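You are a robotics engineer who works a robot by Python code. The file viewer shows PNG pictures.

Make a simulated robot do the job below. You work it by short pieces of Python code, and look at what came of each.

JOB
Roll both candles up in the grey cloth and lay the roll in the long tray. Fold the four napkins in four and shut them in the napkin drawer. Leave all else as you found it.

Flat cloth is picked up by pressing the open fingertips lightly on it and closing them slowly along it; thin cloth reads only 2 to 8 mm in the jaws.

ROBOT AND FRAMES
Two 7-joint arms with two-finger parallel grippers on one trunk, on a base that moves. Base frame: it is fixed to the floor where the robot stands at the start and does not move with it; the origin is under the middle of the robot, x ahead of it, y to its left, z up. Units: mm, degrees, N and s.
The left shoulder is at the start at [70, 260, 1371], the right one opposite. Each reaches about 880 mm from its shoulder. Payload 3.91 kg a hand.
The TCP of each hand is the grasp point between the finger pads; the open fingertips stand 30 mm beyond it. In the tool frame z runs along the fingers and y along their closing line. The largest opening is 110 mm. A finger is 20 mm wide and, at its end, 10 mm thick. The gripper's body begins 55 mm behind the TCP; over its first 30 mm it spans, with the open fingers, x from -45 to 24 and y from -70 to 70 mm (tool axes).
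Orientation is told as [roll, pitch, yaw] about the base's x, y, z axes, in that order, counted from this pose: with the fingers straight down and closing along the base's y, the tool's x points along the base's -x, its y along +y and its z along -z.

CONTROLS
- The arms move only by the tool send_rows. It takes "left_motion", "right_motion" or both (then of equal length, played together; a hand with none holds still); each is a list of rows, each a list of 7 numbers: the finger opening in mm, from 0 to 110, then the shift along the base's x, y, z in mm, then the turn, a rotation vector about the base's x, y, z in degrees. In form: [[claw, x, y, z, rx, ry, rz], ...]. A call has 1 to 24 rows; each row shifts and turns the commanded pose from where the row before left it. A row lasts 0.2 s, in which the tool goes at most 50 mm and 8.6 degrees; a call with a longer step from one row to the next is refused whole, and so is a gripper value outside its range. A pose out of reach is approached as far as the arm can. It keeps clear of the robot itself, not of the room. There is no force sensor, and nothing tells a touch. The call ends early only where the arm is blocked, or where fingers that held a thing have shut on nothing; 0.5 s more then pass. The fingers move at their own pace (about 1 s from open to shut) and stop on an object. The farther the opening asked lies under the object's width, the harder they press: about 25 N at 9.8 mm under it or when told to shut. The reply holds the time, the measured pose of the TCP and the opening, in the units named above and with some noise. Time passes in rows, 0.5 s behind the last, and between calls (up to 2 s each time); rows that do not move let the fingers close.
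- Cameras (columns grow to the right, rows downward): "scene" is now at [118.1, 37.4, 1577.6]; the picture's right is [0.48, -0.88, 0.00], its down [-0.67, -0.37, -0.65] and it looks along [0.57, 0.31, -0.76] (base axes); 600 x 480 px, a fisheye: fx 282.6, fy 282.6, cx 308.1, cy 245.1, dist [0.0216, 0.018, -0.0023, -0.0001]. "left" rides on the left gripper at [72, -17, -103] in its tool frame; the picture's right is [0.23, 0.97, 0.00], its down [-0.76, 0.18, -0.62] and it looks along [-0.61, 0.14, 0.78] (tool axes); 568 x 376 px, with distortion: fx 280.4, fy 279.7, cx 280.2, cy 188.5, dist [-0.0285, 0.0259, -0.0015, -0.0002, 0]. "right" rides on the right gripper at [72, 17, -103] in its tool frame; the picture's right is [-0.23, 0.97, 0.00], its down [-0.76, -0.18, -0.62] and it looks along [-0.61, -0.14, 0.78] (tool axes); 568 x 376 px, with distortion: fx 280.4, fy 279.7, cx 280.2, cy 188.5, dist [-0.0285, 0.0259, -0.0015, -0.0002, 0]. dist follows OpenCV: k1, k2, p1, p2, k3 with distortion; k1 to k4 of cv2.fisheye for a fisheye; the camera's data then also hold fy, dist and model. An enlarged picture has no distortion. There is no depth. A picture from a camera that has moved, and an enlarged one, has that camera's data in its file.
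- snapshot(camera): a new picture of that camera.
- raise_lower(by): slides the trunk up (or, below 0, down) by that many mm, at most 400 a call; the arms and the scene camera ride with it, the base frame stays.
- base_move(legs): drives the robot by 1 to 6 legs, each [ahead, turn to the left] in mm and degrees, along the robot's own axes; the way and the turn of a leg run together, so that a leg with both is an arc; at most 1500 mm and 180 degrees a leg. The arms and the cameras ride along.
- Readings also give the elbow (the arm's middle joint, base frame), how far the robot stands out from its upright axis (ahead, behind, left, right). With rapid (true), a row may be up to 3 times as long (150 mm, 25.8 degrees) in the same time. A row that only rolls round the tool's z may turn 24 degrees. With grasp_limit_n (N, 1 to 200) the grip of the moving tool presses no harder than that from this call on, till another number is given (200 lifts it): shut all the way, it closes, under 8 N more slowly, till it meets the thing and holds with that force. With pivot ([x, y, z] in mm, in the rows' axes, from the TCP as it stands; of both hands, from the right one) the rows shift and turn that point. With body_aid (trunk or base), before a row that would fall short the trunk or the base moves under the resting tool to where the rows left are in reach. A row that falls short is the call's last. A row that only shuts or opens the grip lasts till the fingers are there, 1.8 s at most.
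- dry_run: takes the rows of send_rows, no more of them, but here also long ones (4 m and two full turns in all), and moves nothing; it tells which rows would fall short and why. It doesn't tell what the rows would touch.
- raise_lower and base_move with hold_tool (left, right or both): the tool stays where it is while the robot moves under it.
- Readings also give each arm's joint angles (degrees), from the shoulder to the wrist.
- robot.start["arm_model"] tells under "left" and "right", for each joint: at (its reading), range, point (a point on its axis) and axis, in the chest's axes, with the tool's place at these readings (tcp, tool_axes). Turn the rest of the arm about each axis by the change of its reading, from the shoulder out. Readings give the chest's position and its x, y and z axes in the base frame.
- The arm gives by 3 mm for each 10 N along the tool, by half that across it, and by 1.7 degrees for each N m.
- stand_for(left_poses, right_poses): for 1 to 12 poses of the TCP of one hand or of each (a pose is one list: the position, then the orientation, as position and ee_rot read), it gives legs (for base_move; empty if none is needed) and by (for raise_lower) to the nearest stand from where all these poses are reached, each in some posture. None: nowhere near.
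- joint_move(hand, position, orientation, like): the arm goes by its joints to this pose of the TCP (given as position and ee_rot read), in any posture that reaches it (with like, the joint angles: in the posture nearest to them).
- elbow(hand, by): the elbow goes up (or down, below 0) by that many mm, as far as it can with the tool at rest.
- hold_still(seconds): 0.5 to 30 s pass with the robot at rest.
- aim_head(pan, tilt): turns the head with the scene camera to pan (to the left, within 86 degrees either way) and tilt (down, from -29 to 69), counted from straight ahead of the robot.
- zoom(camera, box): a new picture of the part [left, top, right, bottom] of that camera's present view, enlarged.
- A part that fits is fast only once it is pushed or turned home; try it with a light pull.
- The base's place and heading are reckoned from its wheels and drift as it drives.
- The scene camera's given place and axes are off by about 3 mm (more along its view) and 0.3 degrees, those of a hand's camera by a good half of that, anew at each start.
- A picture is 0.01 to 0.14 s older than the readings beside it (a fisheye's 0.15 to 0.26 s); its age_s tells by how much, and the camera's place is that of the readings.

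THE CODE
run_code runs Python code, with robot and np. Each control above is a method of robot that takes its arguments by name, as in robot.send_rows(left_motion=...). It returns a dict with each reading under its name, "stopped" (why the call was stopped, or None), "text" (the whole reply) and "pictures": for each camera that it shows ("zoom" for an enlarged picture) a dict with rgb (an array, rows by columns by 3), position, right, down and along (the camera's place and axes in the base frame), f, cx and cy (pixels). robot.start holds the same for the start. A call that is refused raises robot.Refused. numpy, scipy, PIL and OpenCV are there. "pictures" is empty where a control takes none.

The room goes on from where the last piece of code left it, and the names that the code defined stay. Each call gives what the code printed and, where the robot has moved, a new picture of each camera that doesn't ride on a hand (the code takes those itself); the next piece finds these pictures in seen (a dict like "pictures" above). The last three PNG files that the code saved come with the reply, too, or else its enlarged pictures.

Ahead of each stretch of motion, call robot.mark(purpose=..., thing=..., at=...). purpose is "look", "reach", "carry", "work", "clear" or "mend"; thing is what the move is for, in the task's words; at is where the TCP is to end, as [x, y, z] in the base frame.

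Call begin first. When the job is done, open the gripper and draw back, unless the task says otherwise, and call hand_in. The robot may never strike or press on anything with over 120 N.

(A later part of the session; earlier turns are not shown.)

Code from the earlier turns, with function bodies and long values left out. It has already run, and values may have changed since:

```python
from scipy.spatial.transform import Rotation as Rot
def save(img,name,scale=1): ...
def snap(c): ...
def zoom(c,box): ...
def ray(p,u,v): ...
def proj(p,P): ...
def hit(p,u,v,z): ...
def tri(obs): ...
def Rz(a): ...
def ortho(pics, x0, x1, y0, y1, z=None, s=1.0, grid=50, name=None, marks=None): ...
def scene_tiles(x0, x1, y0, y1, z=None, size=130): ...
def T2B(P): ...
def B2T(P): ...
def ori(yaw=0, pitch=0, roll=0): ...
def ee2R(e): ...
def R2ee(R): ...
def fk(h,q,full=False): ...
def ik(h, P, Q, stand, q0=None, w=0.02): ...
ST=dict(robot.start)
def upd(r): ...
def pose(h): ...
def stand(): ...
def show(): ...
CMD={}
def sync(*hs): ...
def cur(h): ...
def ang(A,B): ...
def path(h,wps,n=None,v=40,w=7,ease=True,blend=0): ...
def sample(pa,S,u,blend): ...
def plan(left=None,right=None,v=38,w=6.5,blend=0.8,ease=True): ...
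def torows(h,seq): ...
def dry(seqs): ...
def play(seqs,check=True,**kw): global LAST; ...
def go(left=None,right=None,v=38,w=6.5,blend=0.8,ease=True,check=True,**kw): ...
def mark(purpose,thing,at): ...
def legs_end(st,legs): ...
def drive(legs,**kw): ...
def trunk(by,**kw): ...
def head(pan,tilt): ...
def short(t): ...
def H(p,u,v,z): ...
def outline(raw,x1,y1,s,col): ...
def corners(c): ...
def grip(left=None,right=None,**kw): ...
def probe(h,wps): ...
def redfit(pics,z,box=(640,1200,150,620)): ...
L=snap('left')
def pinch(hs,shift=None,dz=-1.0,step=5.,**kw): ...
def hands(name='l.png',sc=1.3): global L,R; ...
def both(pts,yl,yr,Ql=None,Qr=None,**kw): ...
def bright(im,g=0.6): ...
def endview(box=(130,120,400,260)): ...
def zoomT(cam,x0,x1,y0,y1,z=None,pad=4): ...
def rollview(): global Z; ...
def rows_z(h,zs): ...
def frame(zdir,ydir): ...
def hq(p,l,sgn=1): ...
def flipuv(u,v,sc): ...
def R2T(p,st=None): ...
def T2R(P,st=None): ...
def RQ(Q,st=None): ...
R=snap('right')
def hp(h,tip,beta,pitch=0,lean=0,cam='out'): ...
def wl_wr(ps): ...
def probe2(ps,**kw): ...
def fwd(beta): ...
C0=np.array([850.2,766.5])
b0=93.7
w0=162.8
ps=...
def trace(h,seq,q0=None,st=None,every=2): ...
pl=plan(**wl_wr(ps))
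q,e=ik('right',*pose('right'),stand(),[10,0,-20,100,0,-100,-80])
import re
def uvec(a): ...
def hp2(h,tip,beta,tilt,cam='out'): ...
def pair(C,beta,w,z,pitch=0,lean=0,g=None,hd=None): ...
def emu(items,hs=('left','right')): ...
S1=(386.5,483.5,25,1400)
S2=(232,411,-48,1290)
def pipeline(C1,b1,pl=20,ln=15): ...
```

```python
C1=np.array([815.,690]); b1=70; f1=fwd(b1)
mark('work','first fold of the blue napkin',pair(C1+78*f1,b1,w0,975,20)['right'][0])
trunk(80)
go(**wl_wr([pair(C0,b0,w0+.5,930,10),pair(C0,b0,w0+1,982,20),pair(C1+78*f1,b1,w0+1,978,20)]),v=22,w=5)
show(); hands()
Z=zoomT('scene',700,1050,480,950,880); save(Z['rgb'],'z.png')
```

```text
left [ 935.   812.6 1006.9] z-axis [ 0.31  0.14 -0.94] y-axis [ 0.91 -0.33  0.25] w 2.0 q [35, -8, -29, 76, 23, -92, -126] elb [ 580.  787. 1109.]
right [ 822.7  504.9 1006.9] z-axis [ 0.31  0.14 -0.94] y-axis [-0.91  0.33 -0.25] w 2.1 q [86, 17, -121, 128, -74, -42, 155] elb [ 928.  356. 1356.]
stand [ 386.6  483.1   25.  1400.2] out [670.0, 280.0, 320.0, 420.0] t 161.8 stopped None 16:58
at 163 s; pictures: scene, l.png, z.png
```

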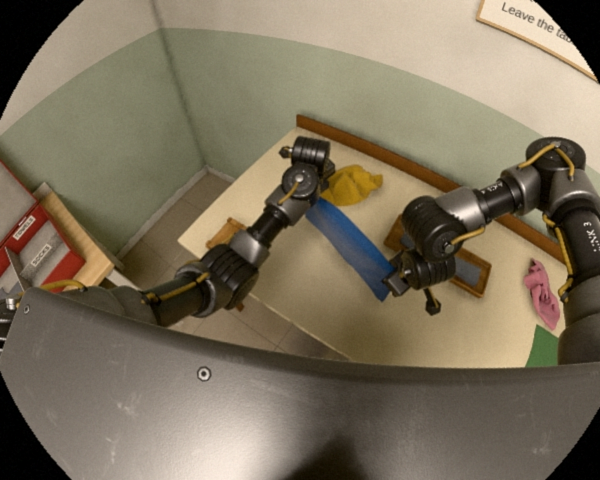

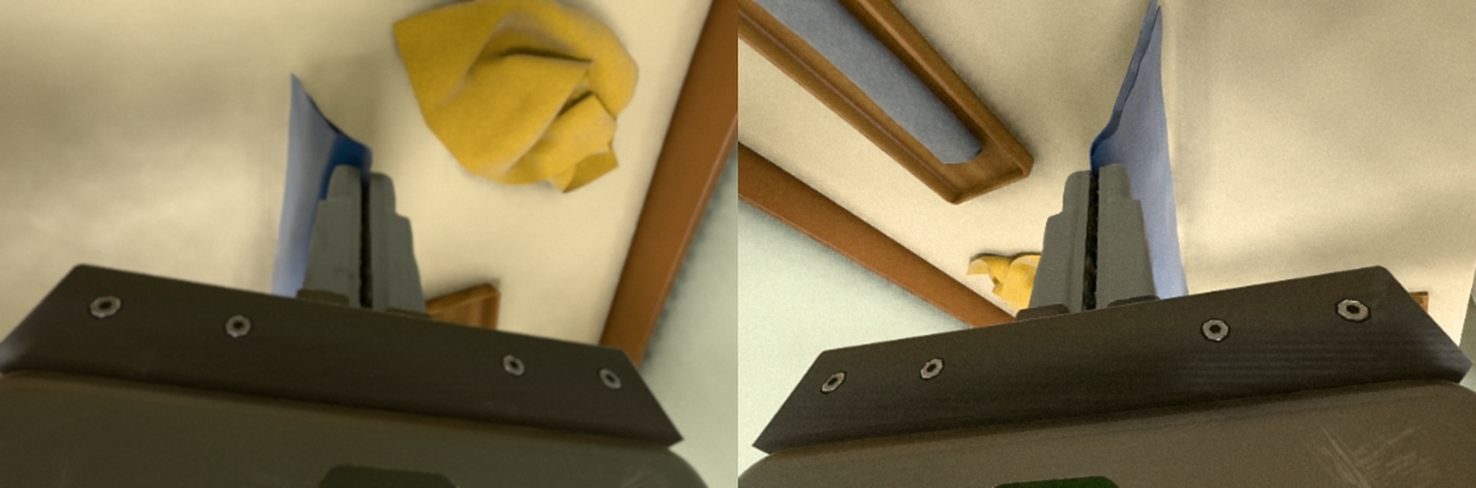

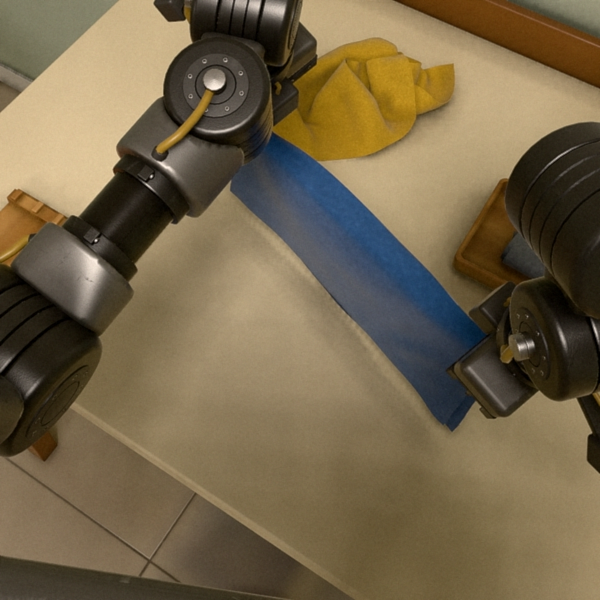

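```python
mark('work','lay the half-folded blue napkin down',pair(C1-92*f1,b1,w0,807,20)['right'][0])
ps=[pair(C1+68*f1,b1,w0+1,955,20),pair(C1-10*f1,b1,w0+1,880,20),pair(C1-78*f1,b1,w0+1,820,20),pair(C1-94*f1,b1,w0+1,808,20)]
print(probe2(ps,v=18))
go(**wl_wr(ps),v=18); show(); hands()
Z=zoomT('scene',640,1000,450,920); ortho(Z,600,1020,420,960,s=1.6,name='a.png')
```

```text
OK
left [772.4 871.3 836.5] z-axis [ 0.31  0.14 -0.94] y-axis [ 0.91 -0.33  0.25] w 2.0 q [7, -2, -13, 86, 17, -73, -137] elb [ 417.  760. 1028.]
right [660.2 564.  836.8] z-axis [ 0.31  0.14 -0.94] y-axis [-0.91  0.33 -0.25] w 2.1 q [57, -8, -130, 101, -75, -56, 164] elb [ 800.  475. 1181.]
stand [ 386.3  483.6   25.  1399.7] out [550.0, 280.0, 320.0, 320.0] t 166.3 stopped None 16:58
at 166 s; pictures: scene, l.png, a.png
```

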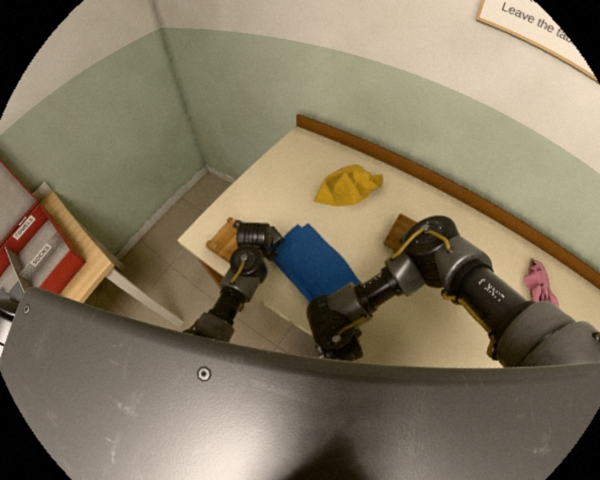

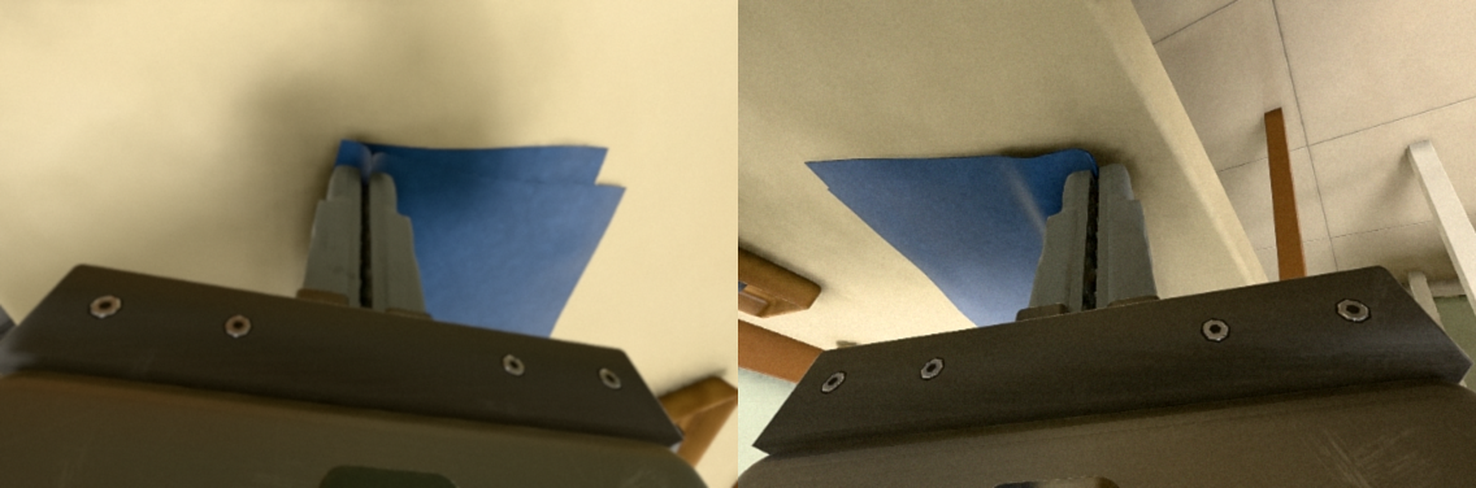

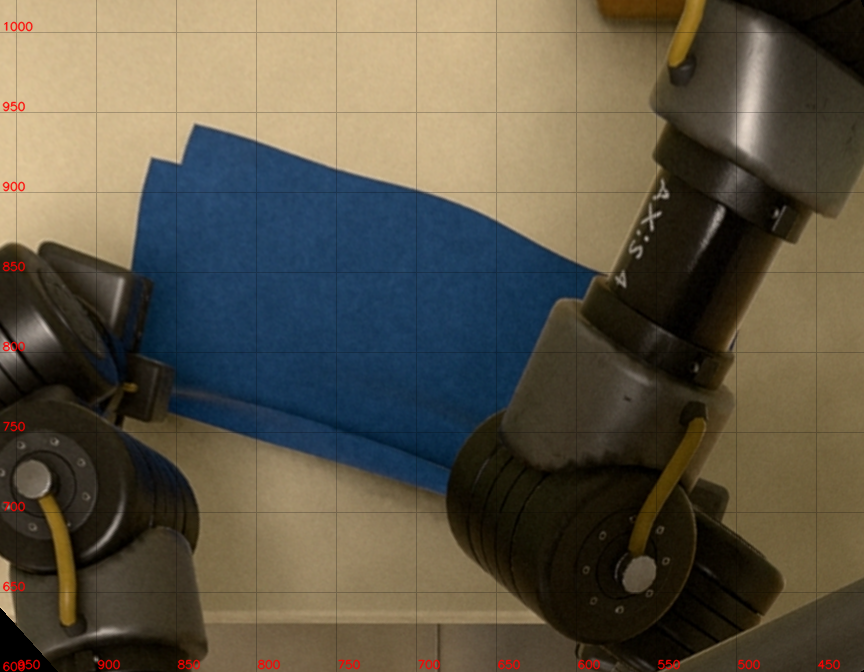

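```python
def seqpairs(ps): return {h:[(p[h][0],p[h][1],cur(h)[2] if p[h][2] is None else p[h][2]) for p in ps] for h in('left','right')}
mark('clear','blue napkin',pair(C1-100*f1,b1,w0+1,860,20)['right'][0])
grip(left=24,right=24)
go(**wl_wr([pair(C1-104*f1,b1,w0+4,840,20,g=26),pair(C1-70*f1,b1+20,w0,885,12,5,g=36)]),v=22); show()
hands()
Z=zoomT('scene',640,1000,450,920); ortho(Z,600,1020,420,960,s=1.6,name='a.png')
```

```text
left [742.6 876.9 914.5] z-axis [ 0.19  0.   -0.98] y-axis [0.98 0.   0.19] w 35.0 q [9, 0, -12, 100, 25, -99, -127] elb [ 425.  778. 1031.]
right [742.4 545.8 914.6] z-axis [ 0.19  0.17 -0.97] y-axis [-0.98 -0.   -0.19] w 36.1 q [73, 8, -125, 116, -63, -46, 130] elb [ 895.  401. 1270.]
stand [ 386.2  483.7   25.  1399.9] out [540.0, 280.0, 320.0, 370.0] t 169.2 stopped None 16:59
at 169 s; pictures: scene, l.png, a.png
```

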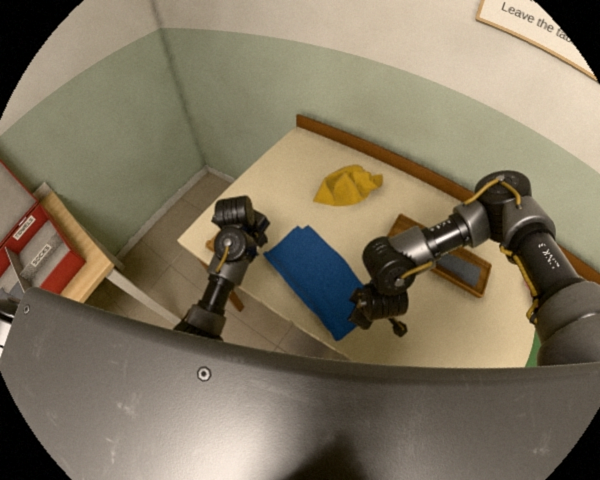

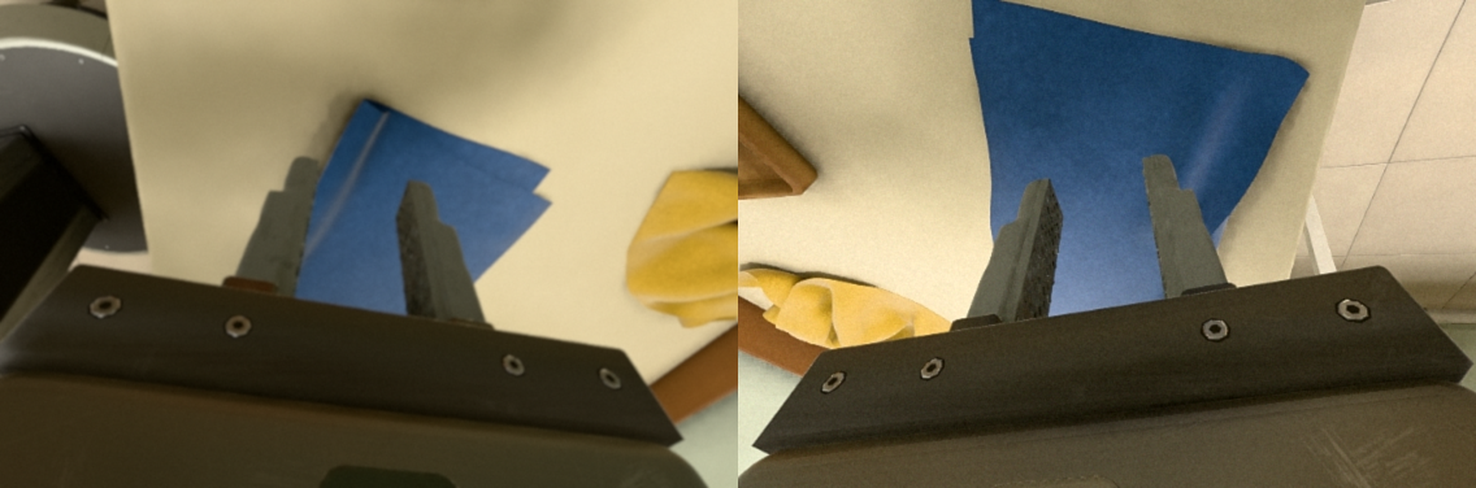

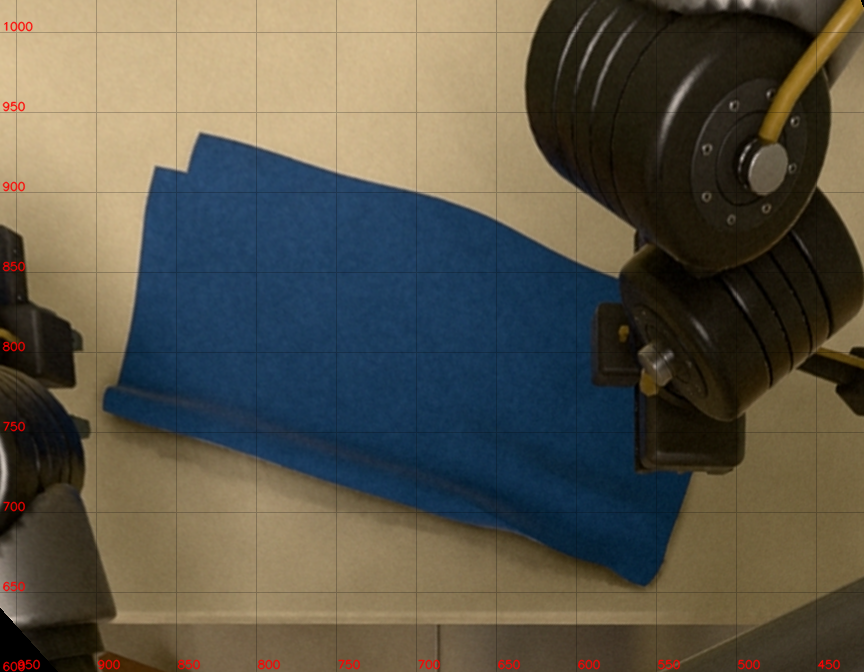

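```python
a=ortho(R,600,1020,420,700,s=1.6,name='a.png')
Zl=zoom('left',[230,50,440,190]); save(bright(Zl['rgb'],.8),'l.png',1.3)
```

```text
at 169 s; pictures: a.png, l.png
```

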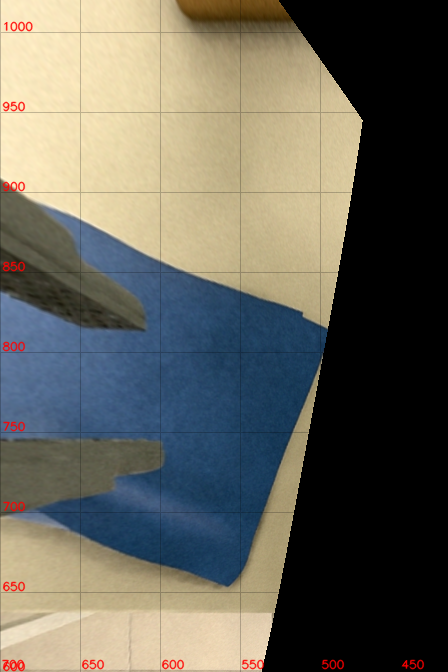

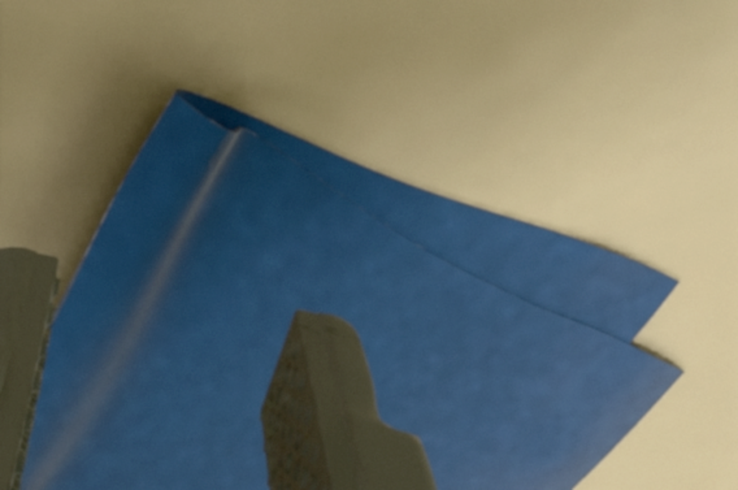

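```python
C2=np.array([798.,697]); b2=163.5; w2=73
mark('reach','middle line of the half-folded blue napkin',pair(C2,b2,w2,802,0,13)['right'][0])
ps=[pair(C2+[-15,0],128,120,870,5,10,g=38),pair(C2,b2,w2,840,0,13,g=38),pair(C2,b2,w2,822,0,13)]
print(probe2(ps+[pair(C2,b2,w2,801,0,13)]))
go(**wl_wr(ps),v=28); show(); hands()
```

```text
OK
left [720.3 719.4 851.1] z-axis [ 0.22 -0.06 -0.97] y-axis [0.28 0.96 0.  ] w 38.0 q [0, -8, -31, 95, 54, -84, -65] elb [ 394.  697. 1028.]
right [873.5 673.8 851.7] z-axis [-0.21  0.06 -0.98] y-axis [-0.28 -0.96 -0.  ] w 36.1 q [70, -6, -128, 48, -47, 19, 15] elb [ 847.  481. 1257.]
stand [ 386.4  483.6   25.  1399.7] out [610.0, 280.0, 320.0, 320.0] t 172.7 stopped None 16:59
at 173 s; pictures: scene, l.png
```

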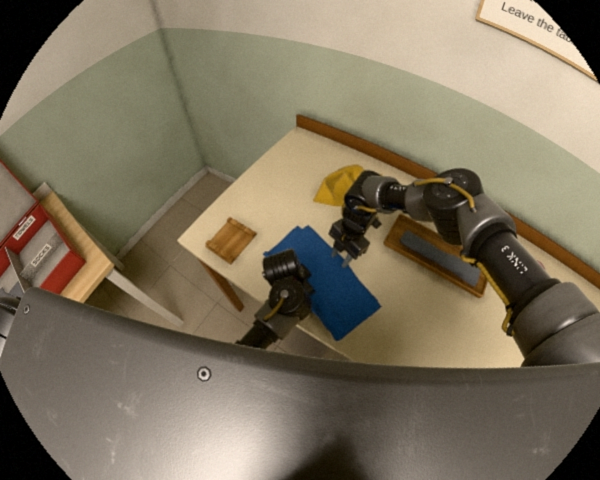

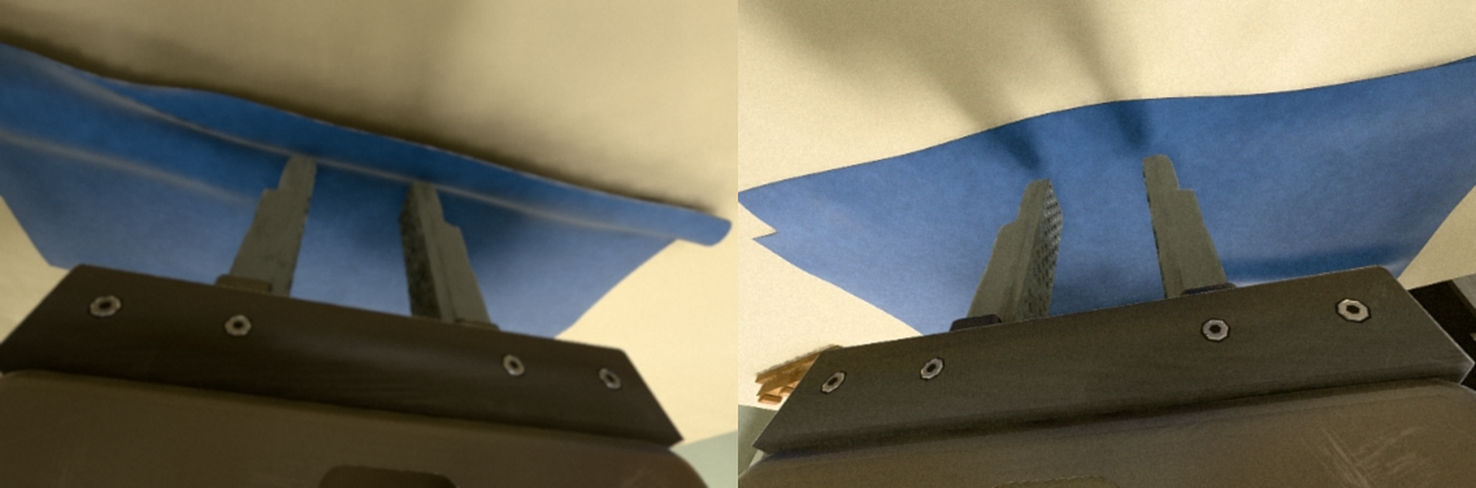

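```python
C2=np.array([792.,698.7]); w2=67
ps=[pair(C2,b2,w2,812,0,11),pair(C2,b2,w2,801.5,0,11)]
print(probe2(ps))
go(**wl_wr(ps),v=8); print([(pose(h)[0]-cur(h)[0]).round(1) for h in('left','right')])
mark('work','pinch the blue strip on its middle line',cur('right')[0])
pinch(['left','right']); hands()
```

```text
OK
[array([-1.4,  0.3,  1.9]), array([-0.4, -0.8,  2. ])]
left off by [-1.3 -0.7  2.9]
right off by [-1.5 -0.1  3. ]
{'left': (5.0, [-1.3, -0.7, 2.9]), 'right': (8.1, [-1.5, -0.1, 3.0])}
at 183 s; pictures: scene, l.png
```

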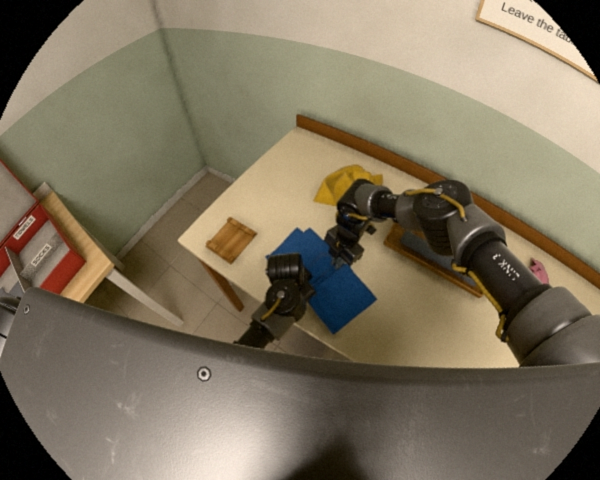

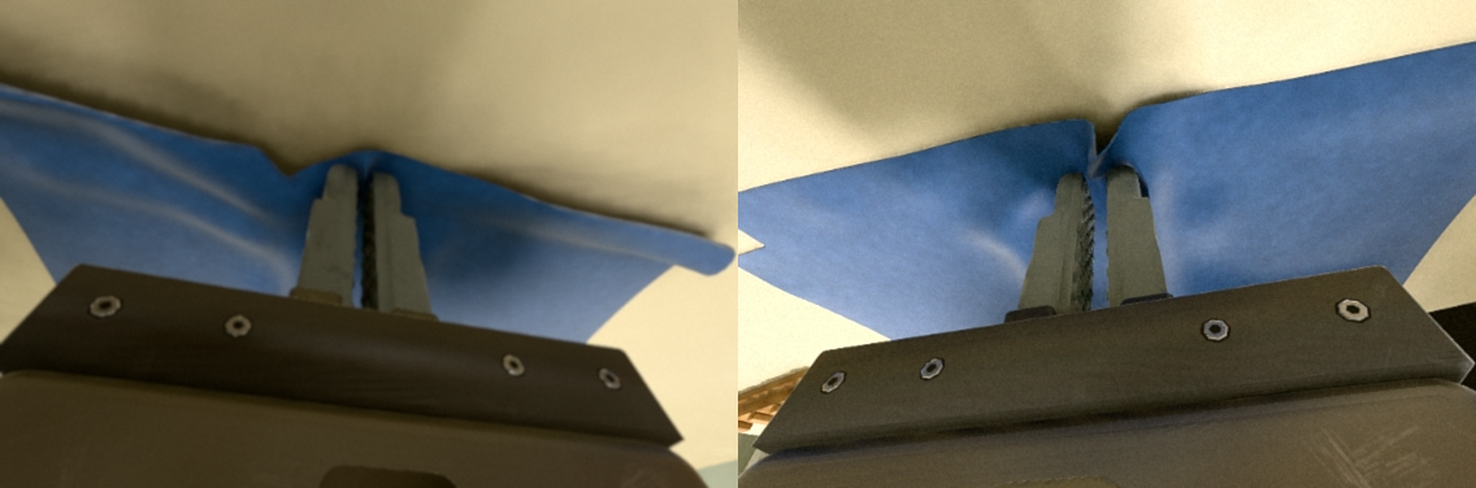

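```python
mark('work','second fold of the blue napkin',pair(C2,b2,w2,985,18,12)['right'][0])
ps=[pair(C2,b2,w2,850,3,11),pair(C2,b2,w2+.5,920,10,12),pair(C2,b2,w2+1,988,18,12)]
print(probe2(ps,v=22))
go(**wl_wr(ps),v=22); show(); hands()
Z=zoomT('scene',680,900,600,800,900); save(Z['rgb'],'z.png')
```

```text
OK
left [ 711.9  716.  1015. ] z-axis [ 0.47  0.07 -0.88] y-axis [0.27 0.94 0.22] w 1.8 q [25, 21, -73, 128, 32, -102, 0] elb [ 440.  917. 1075.]
right [ 854.2  672.8 1017.3] z-axis [ 0.08  0.19 -0.98] y-axis [-0.28 -0.94 -0.21] w 1.9 q [88, 7, -113, 95, -58, -13, 39] elb [ 910.  422. 1374.]
stand [ 386.6  483.3   25.  1400.4] out [550.0, 280.0, 440.0, 340.0] t 185.1 stopped None 17:00
at 186 s; pictures: scene, l.png, z.png
```

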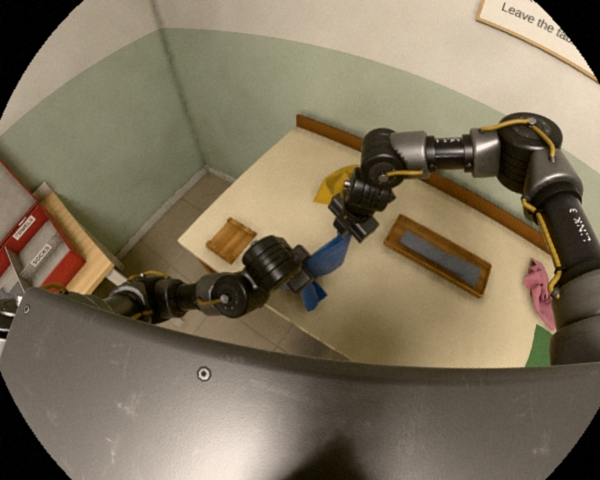

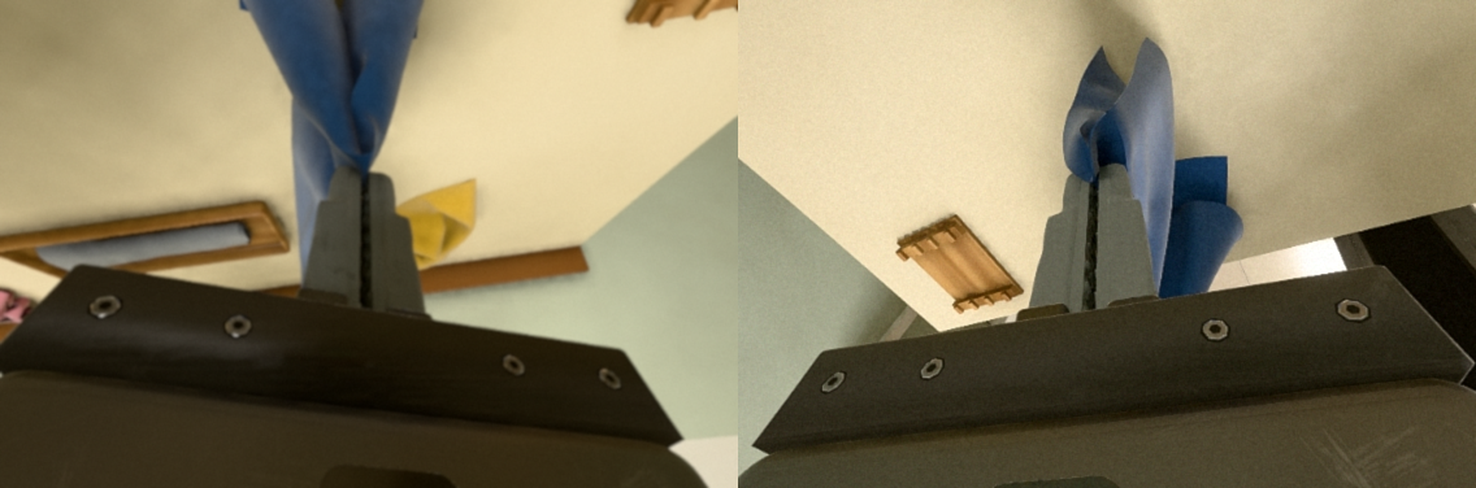

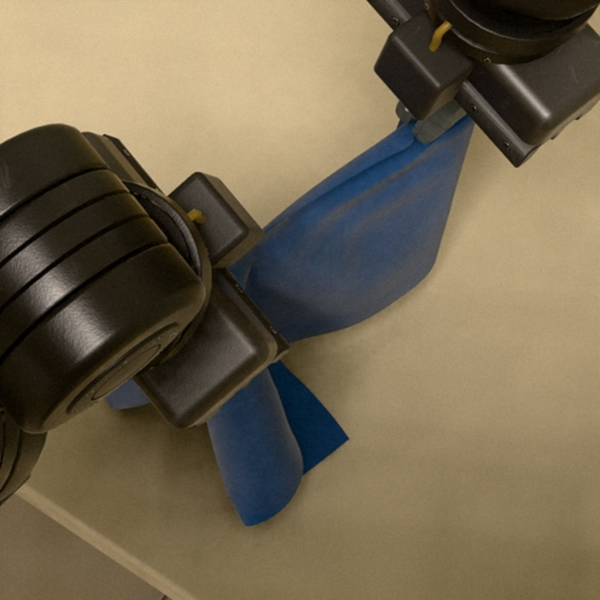

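```python
Z=zoomT('scene',640,880,580,820,803); save(bright(Z['rgb'],.75),'z.png',1.3)
Zr=zoom('right',[220,20,420,240]); save(bright(Zr['rgb'],.8),'l.png',1.5)
ortho([Z],600,950,540,900,s=2,name='a.png')
```

```text
at 186 s; pictures: z.png, l.png, a.png
```

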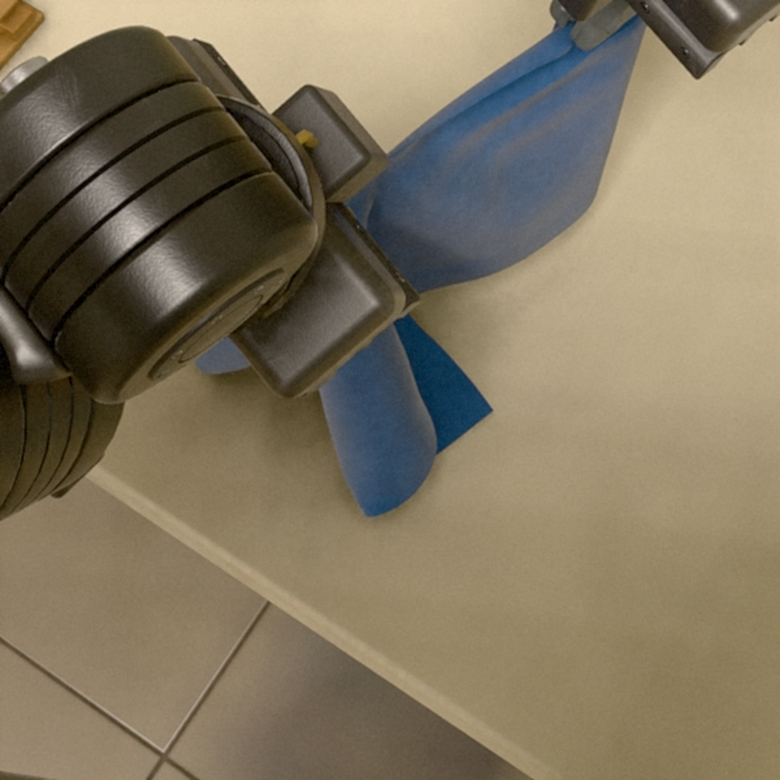

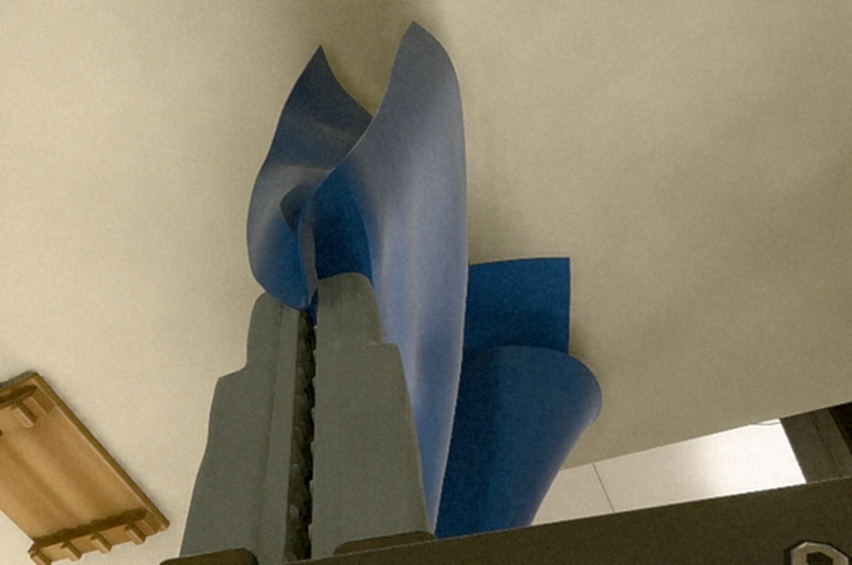

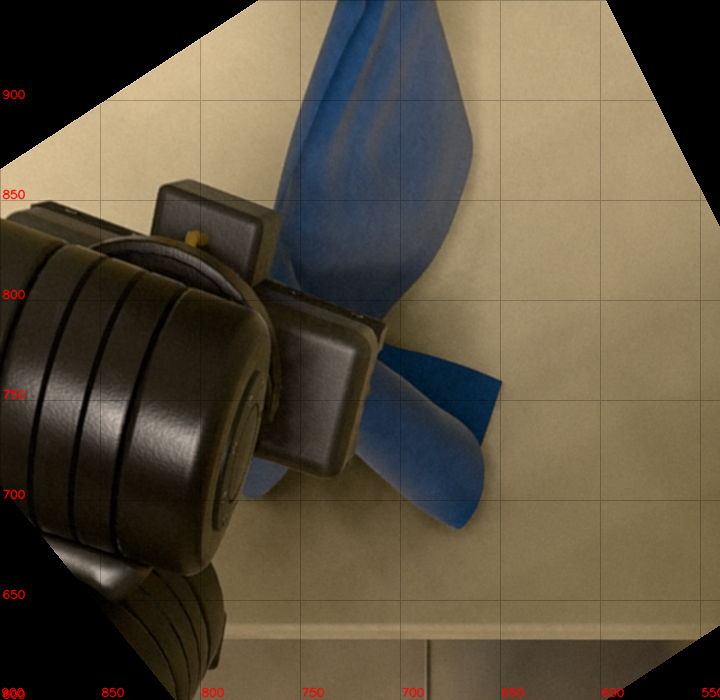

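```python
S1=stand(); n2=uvec(b2-90); print(n2)
def vpose(tip,yaw,tilt=(0,0)):
    # closing line turned by yaw from table Y; optional tilt vector (deg) toward which the fingers point
    a=np.linalg.norm(tilt); Rt=np.eye(3)
    if a>1e-6:
        d=np.array(tilt)/a; Rt=Rot.from_rotvec(np.radians(a)*np.array([d[1],-d[0],0.])).as_matrix()
    Q=Rt@ori(yaw); return np.array(tip,float)-30*Q[:,2],Q
Cs=C2+[-10,25]
ps=[pair(Cs,b2,w2+1,975,16,12),pair(Cs-75*n2,b2,w2+1,890,8,14),pair(Cs-160*n2,b2,w2+1,810,0,16)]
print(probe2(ps,v=20))
it=[(S1,p) for p in ps]
def both_(l,r): return {'left':l+(36,),'right':r+(36,)}
it+=[(S1,both_(vpose([760,780,880],-60,(10,0)),vpose([860,690,850],90))),(S1,both_(vpose([760,850,880],-90,(10,0)),vpose([860,690,801],90))),
     (S1,both_(vpose([800,800,880],-90,(10,0)),vpose([800,400,850],90))),(S1,both_(vpose([865,700,801],-90,(0,-12)),vpose([800,400,830],90)))]
print(emu(it))
```

```text
[0.28 0.96]
OK
left hand would fall short: row 7 (row 7: the arm would meet the robot's body; short by 109.0 mm and 12.0 degrees; another posture of the arm reaches the last pose
at 186 s; pictures: scene
```

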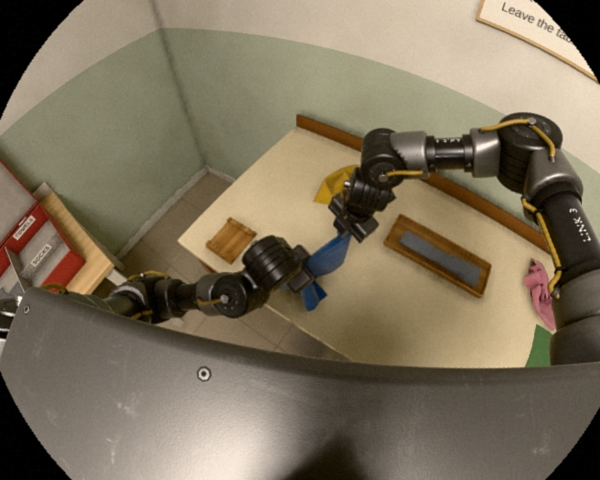

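```python
mark('mend','blue napkin, lay it down to take its corners',ps[-1]['right'][0])
Cs=C2+[10,35]
ps=[pair(Cs,b2,w2+1,975,16,12),pair(Cs-75*n2,b2,w2+1,890,8,14),pair(Cs-160*n2,b2,w2+1,812,0,16)]
go(**wl_wr(ps),v=22); show(); hands()
Z=zoomT('scene',640,1000,500,850); ortho(Z,600,1020,450,900,s=1.8,name='a.png')
```

```text
left off by [-0.3  0.5  2.8]
left [683.1 602.5 843.6] z-axis [ 0.27 -0.08 -0.96] y-axis [0.29 0.96 0.  ] w 2.0 q [-3, -2, -54, 98, 38, -79, -27] elb [ 351.  716. 1023.]
right [828.4 558.5 840.7] z-axis [-0.26  0.08 -0.96] y-axis [-0.29 -0.96 -0.  ] w 1.9 q [69, 15, -121, 78, -46, 2, 16] elb [ 899.  358. 1250.]
stand [ 385.9  483.7   25.  1400.6] out [540.0, 280.0, 330.0, 410.0] t 189.8 stopped None 17:03
at 190 s; pictures: scene, l.png, a.png
```

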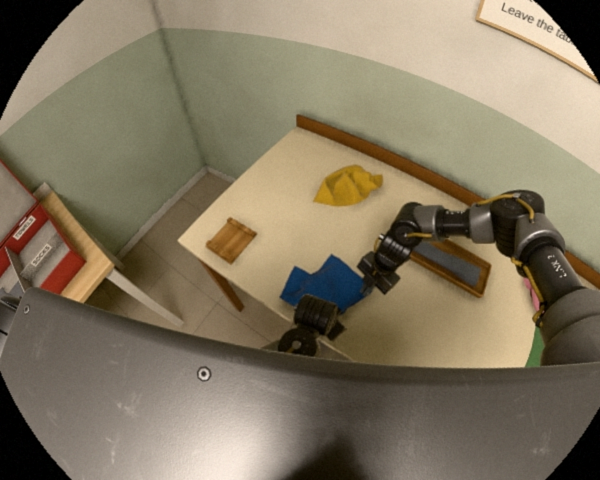

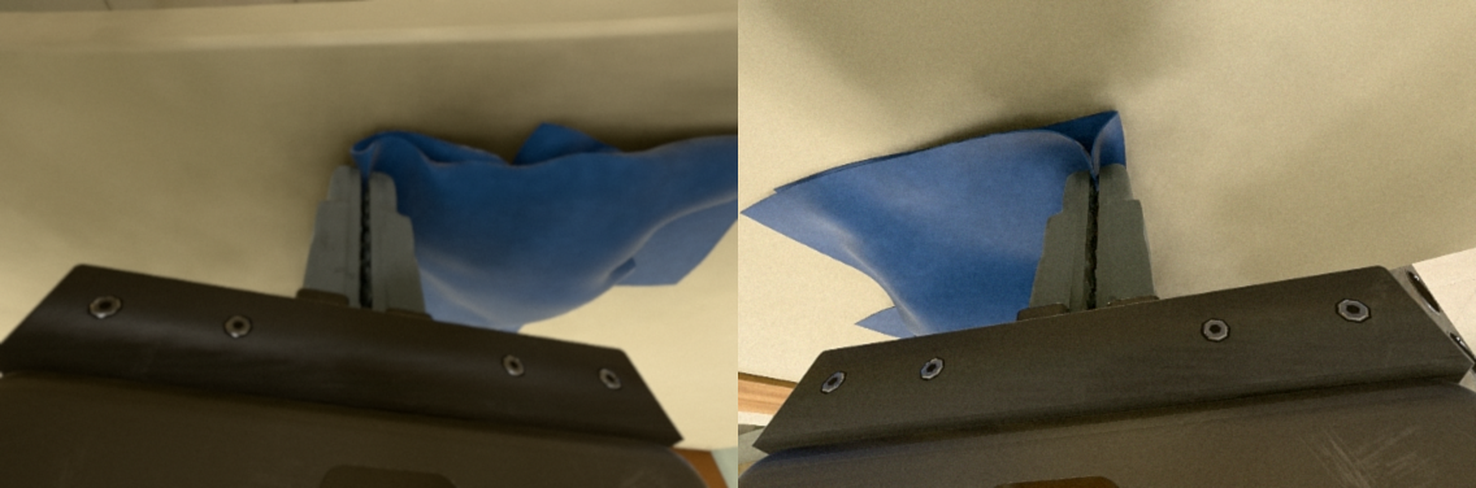

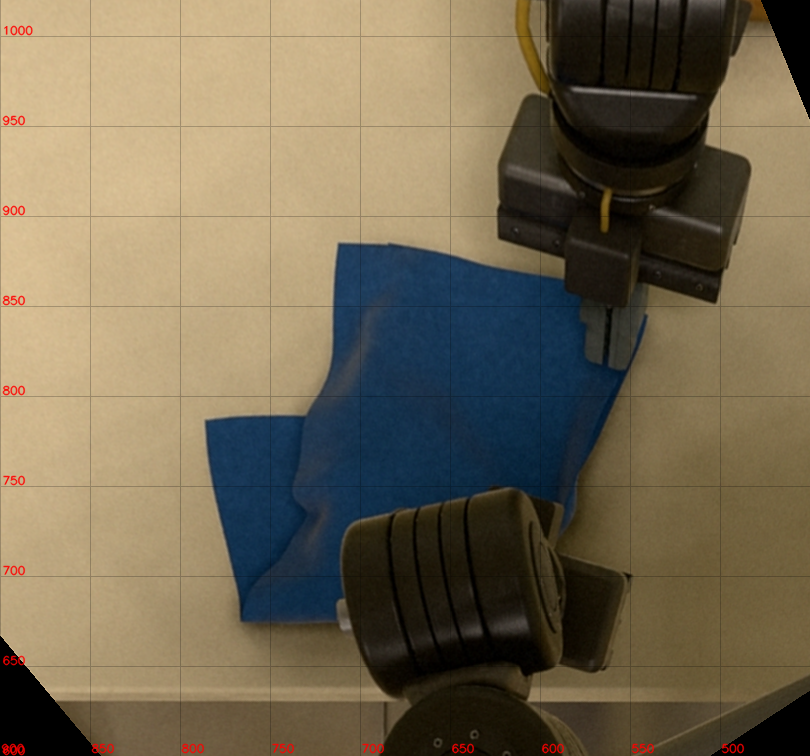

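```python
mark('mend','blue napkin, far corner',[867,687,831])
grip(left=22,right=22)
Pl,Ql,_=cur('left'); Pr,Qr,_=cur('right')
wl=[(Pl+[0,-5,45],Ql,24),vpose([700,830,865],8,(12,0))+(32,)]
wr=[(Pr+[0,-5,45],Qr,24),vpose([867,687,835],180)+(36,)]
print(probe('left',wl),probe('right',wr+[vpose([867,687,800],180)]))
go(left=wl,right=wr,v=28); show(); hands()
ortho(R,780,960,600,800,s=3,grid=10,name='a.png')
```

```text
OK OK
left [692.5 829.8 894.2] z-axis [ 0.21 -0.   -0.98] y-axis [-0.14  0.99 -0.03] w 32.0 q [3, 5, -28, 106, 53, -97, -40] elb [ 374.  788. 1024.]
right [865.8 686.4 865.2] z-axis [-0.  0. -1.] y-axis [ 0. -1. -0.] w 34.9 q [73, -9, -128, 56, -52, 4, 7] elb [ 841.  500. 1274.]
stand [ 386.4  483.1   25.  1400.3] out [610.0, 280.0, 350.0, 320.0] t 193.5 stopped None 17:04
at 194 s; pictures: scene, l.png, a.png
```

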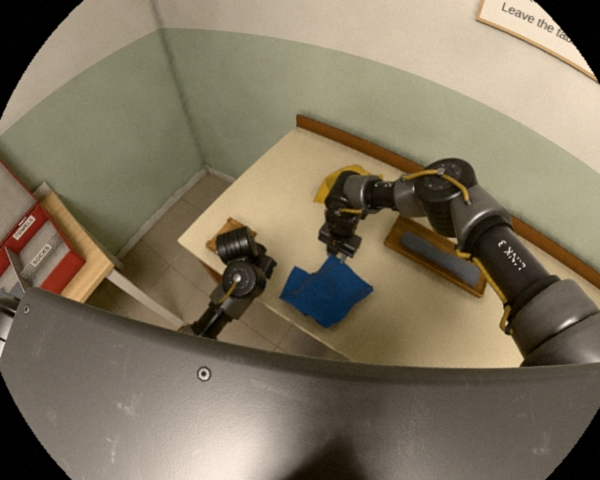

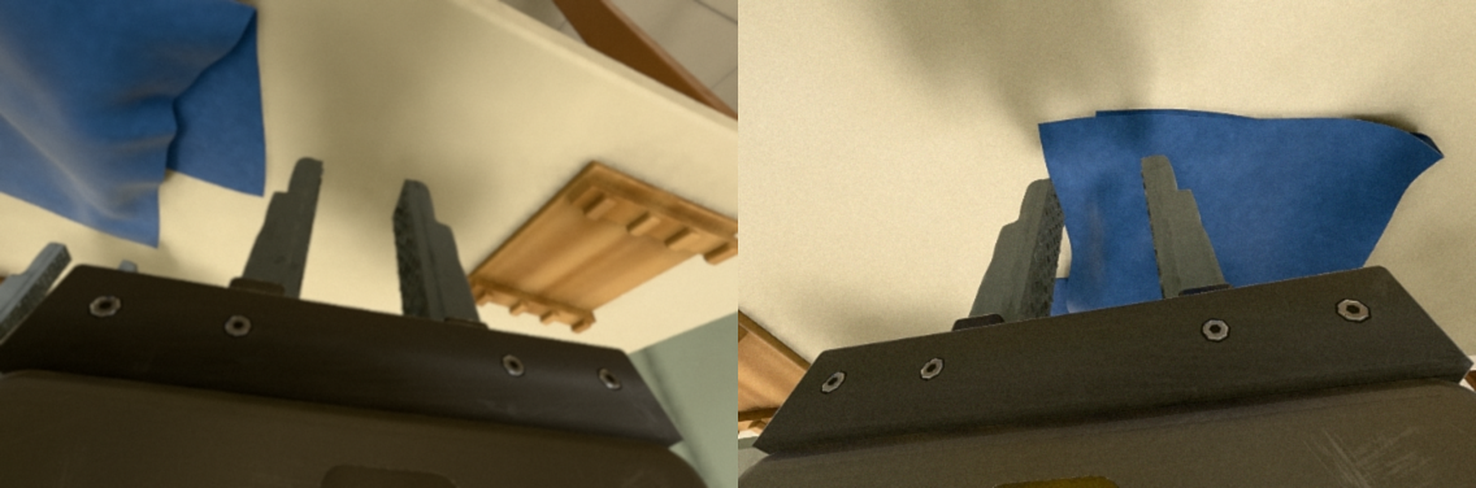

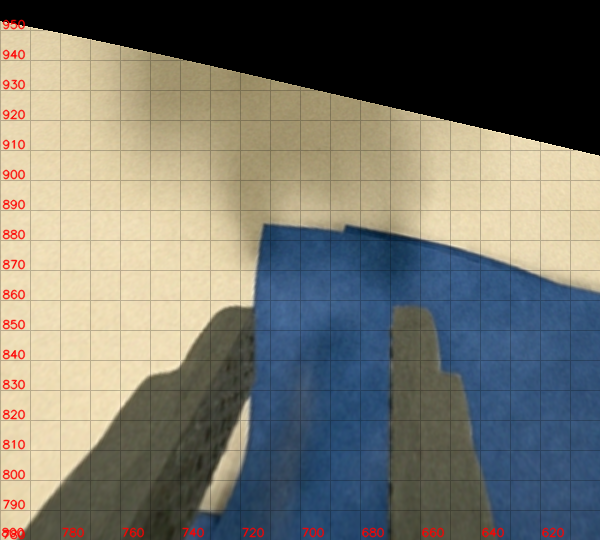

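```python
go(right=[vpose([868,691.5,812],180)+(33,),vpose([868,691.5,800.7],180)],v=11); pinch(['right'])
mark('mend','blue napkin, near corner',[769,760,831])
wr=[vpose([862,688,830],180),vpose([800,560,880],150)]
wl=[vpose([715,810,865],8,(10,0)),vpose([770,762,835],8)+(33,)]
print(probe('left',wl+[vpose([770,762,800],8)]),probe('right',wr))
go(left=wl,right=wr,v=22); show(); hands()
ortho(L,680,860,660,860,s=3,grid=10,name='a.png')
```

```text
right off by [-1.6 -0.7  2.2]
{'right': (0.0, [-1.6, -0.7, 2.2])}
OK OK
left [769.1 761.9 865.3] z-axis [-0. -0. -1.] y-axis [-0.14  0.99  0.  ] w 32.0 q [17, -4, -38, 81, 48, -100, -28] elb [ 478.  765. 1047.]
right [798.6 559.6 910.1] z-axis [ 0.  0. -1.] y-axis [-0.5  -0.87 -0.01] w 0.0 q [70, 14, -110, 100, -68, -23, 50] elb [ 903.  367. 1264.]
stand [ 386.5  483.6   25.  1400. ] out [510.0, 280.0, 320.0, 390.0] t 205.7 stopped None 17:05
at 206 s; pictures: scene, l.png, a.png
```

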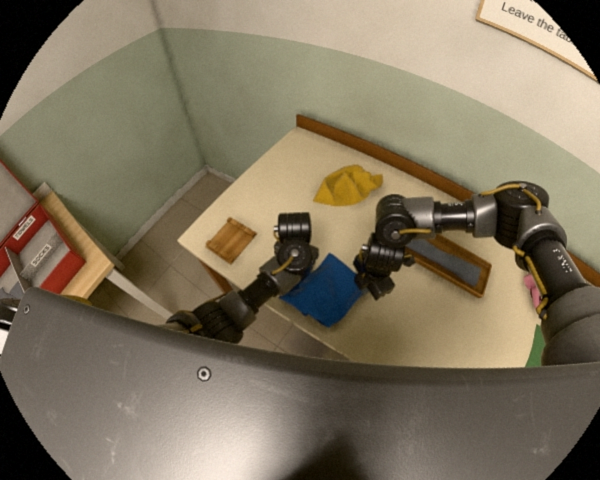

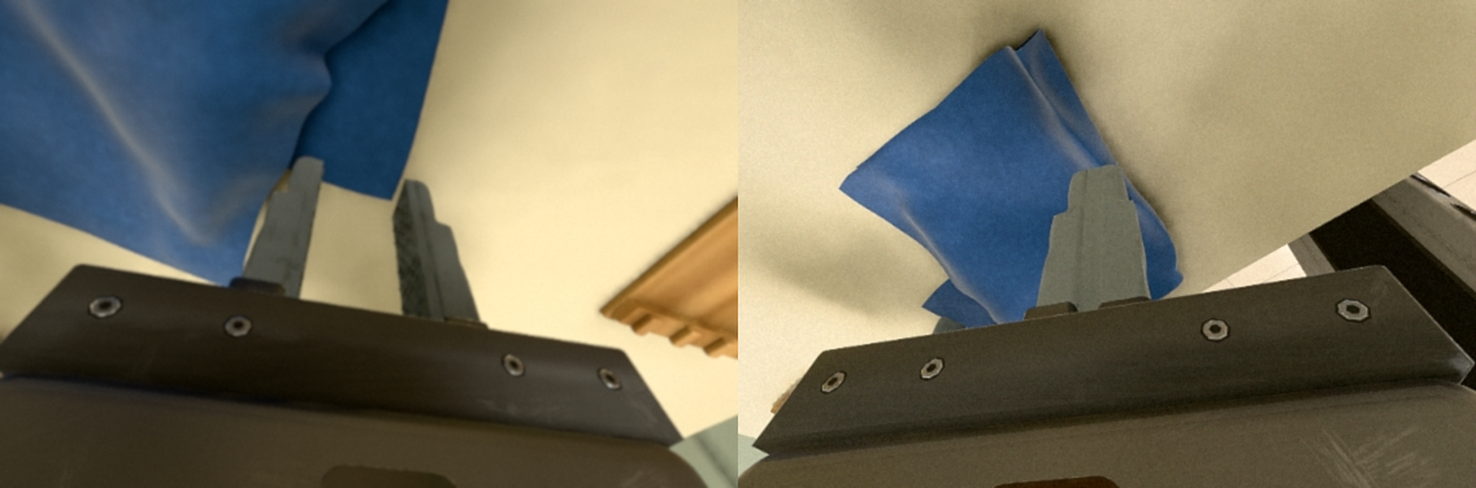

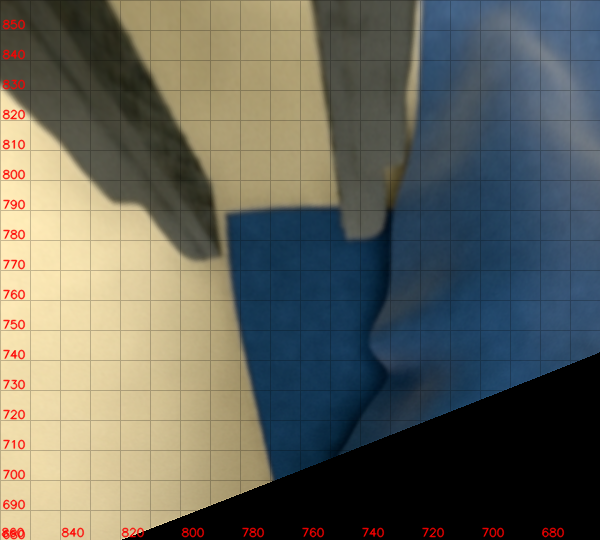

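```python
ortho(R,780,960,600,800,s=3,grid=10,name='b.png')
go(left=[vpose([771,762,812],8)+(32,),vpose([771,762,800.5],8)],v=11); pinch(['left']); hands()
```

```text
{'left': (1.6, [-0.9, -0.6, 1.9])}
at 209 s; pictures: scene, b.png, l.png
```

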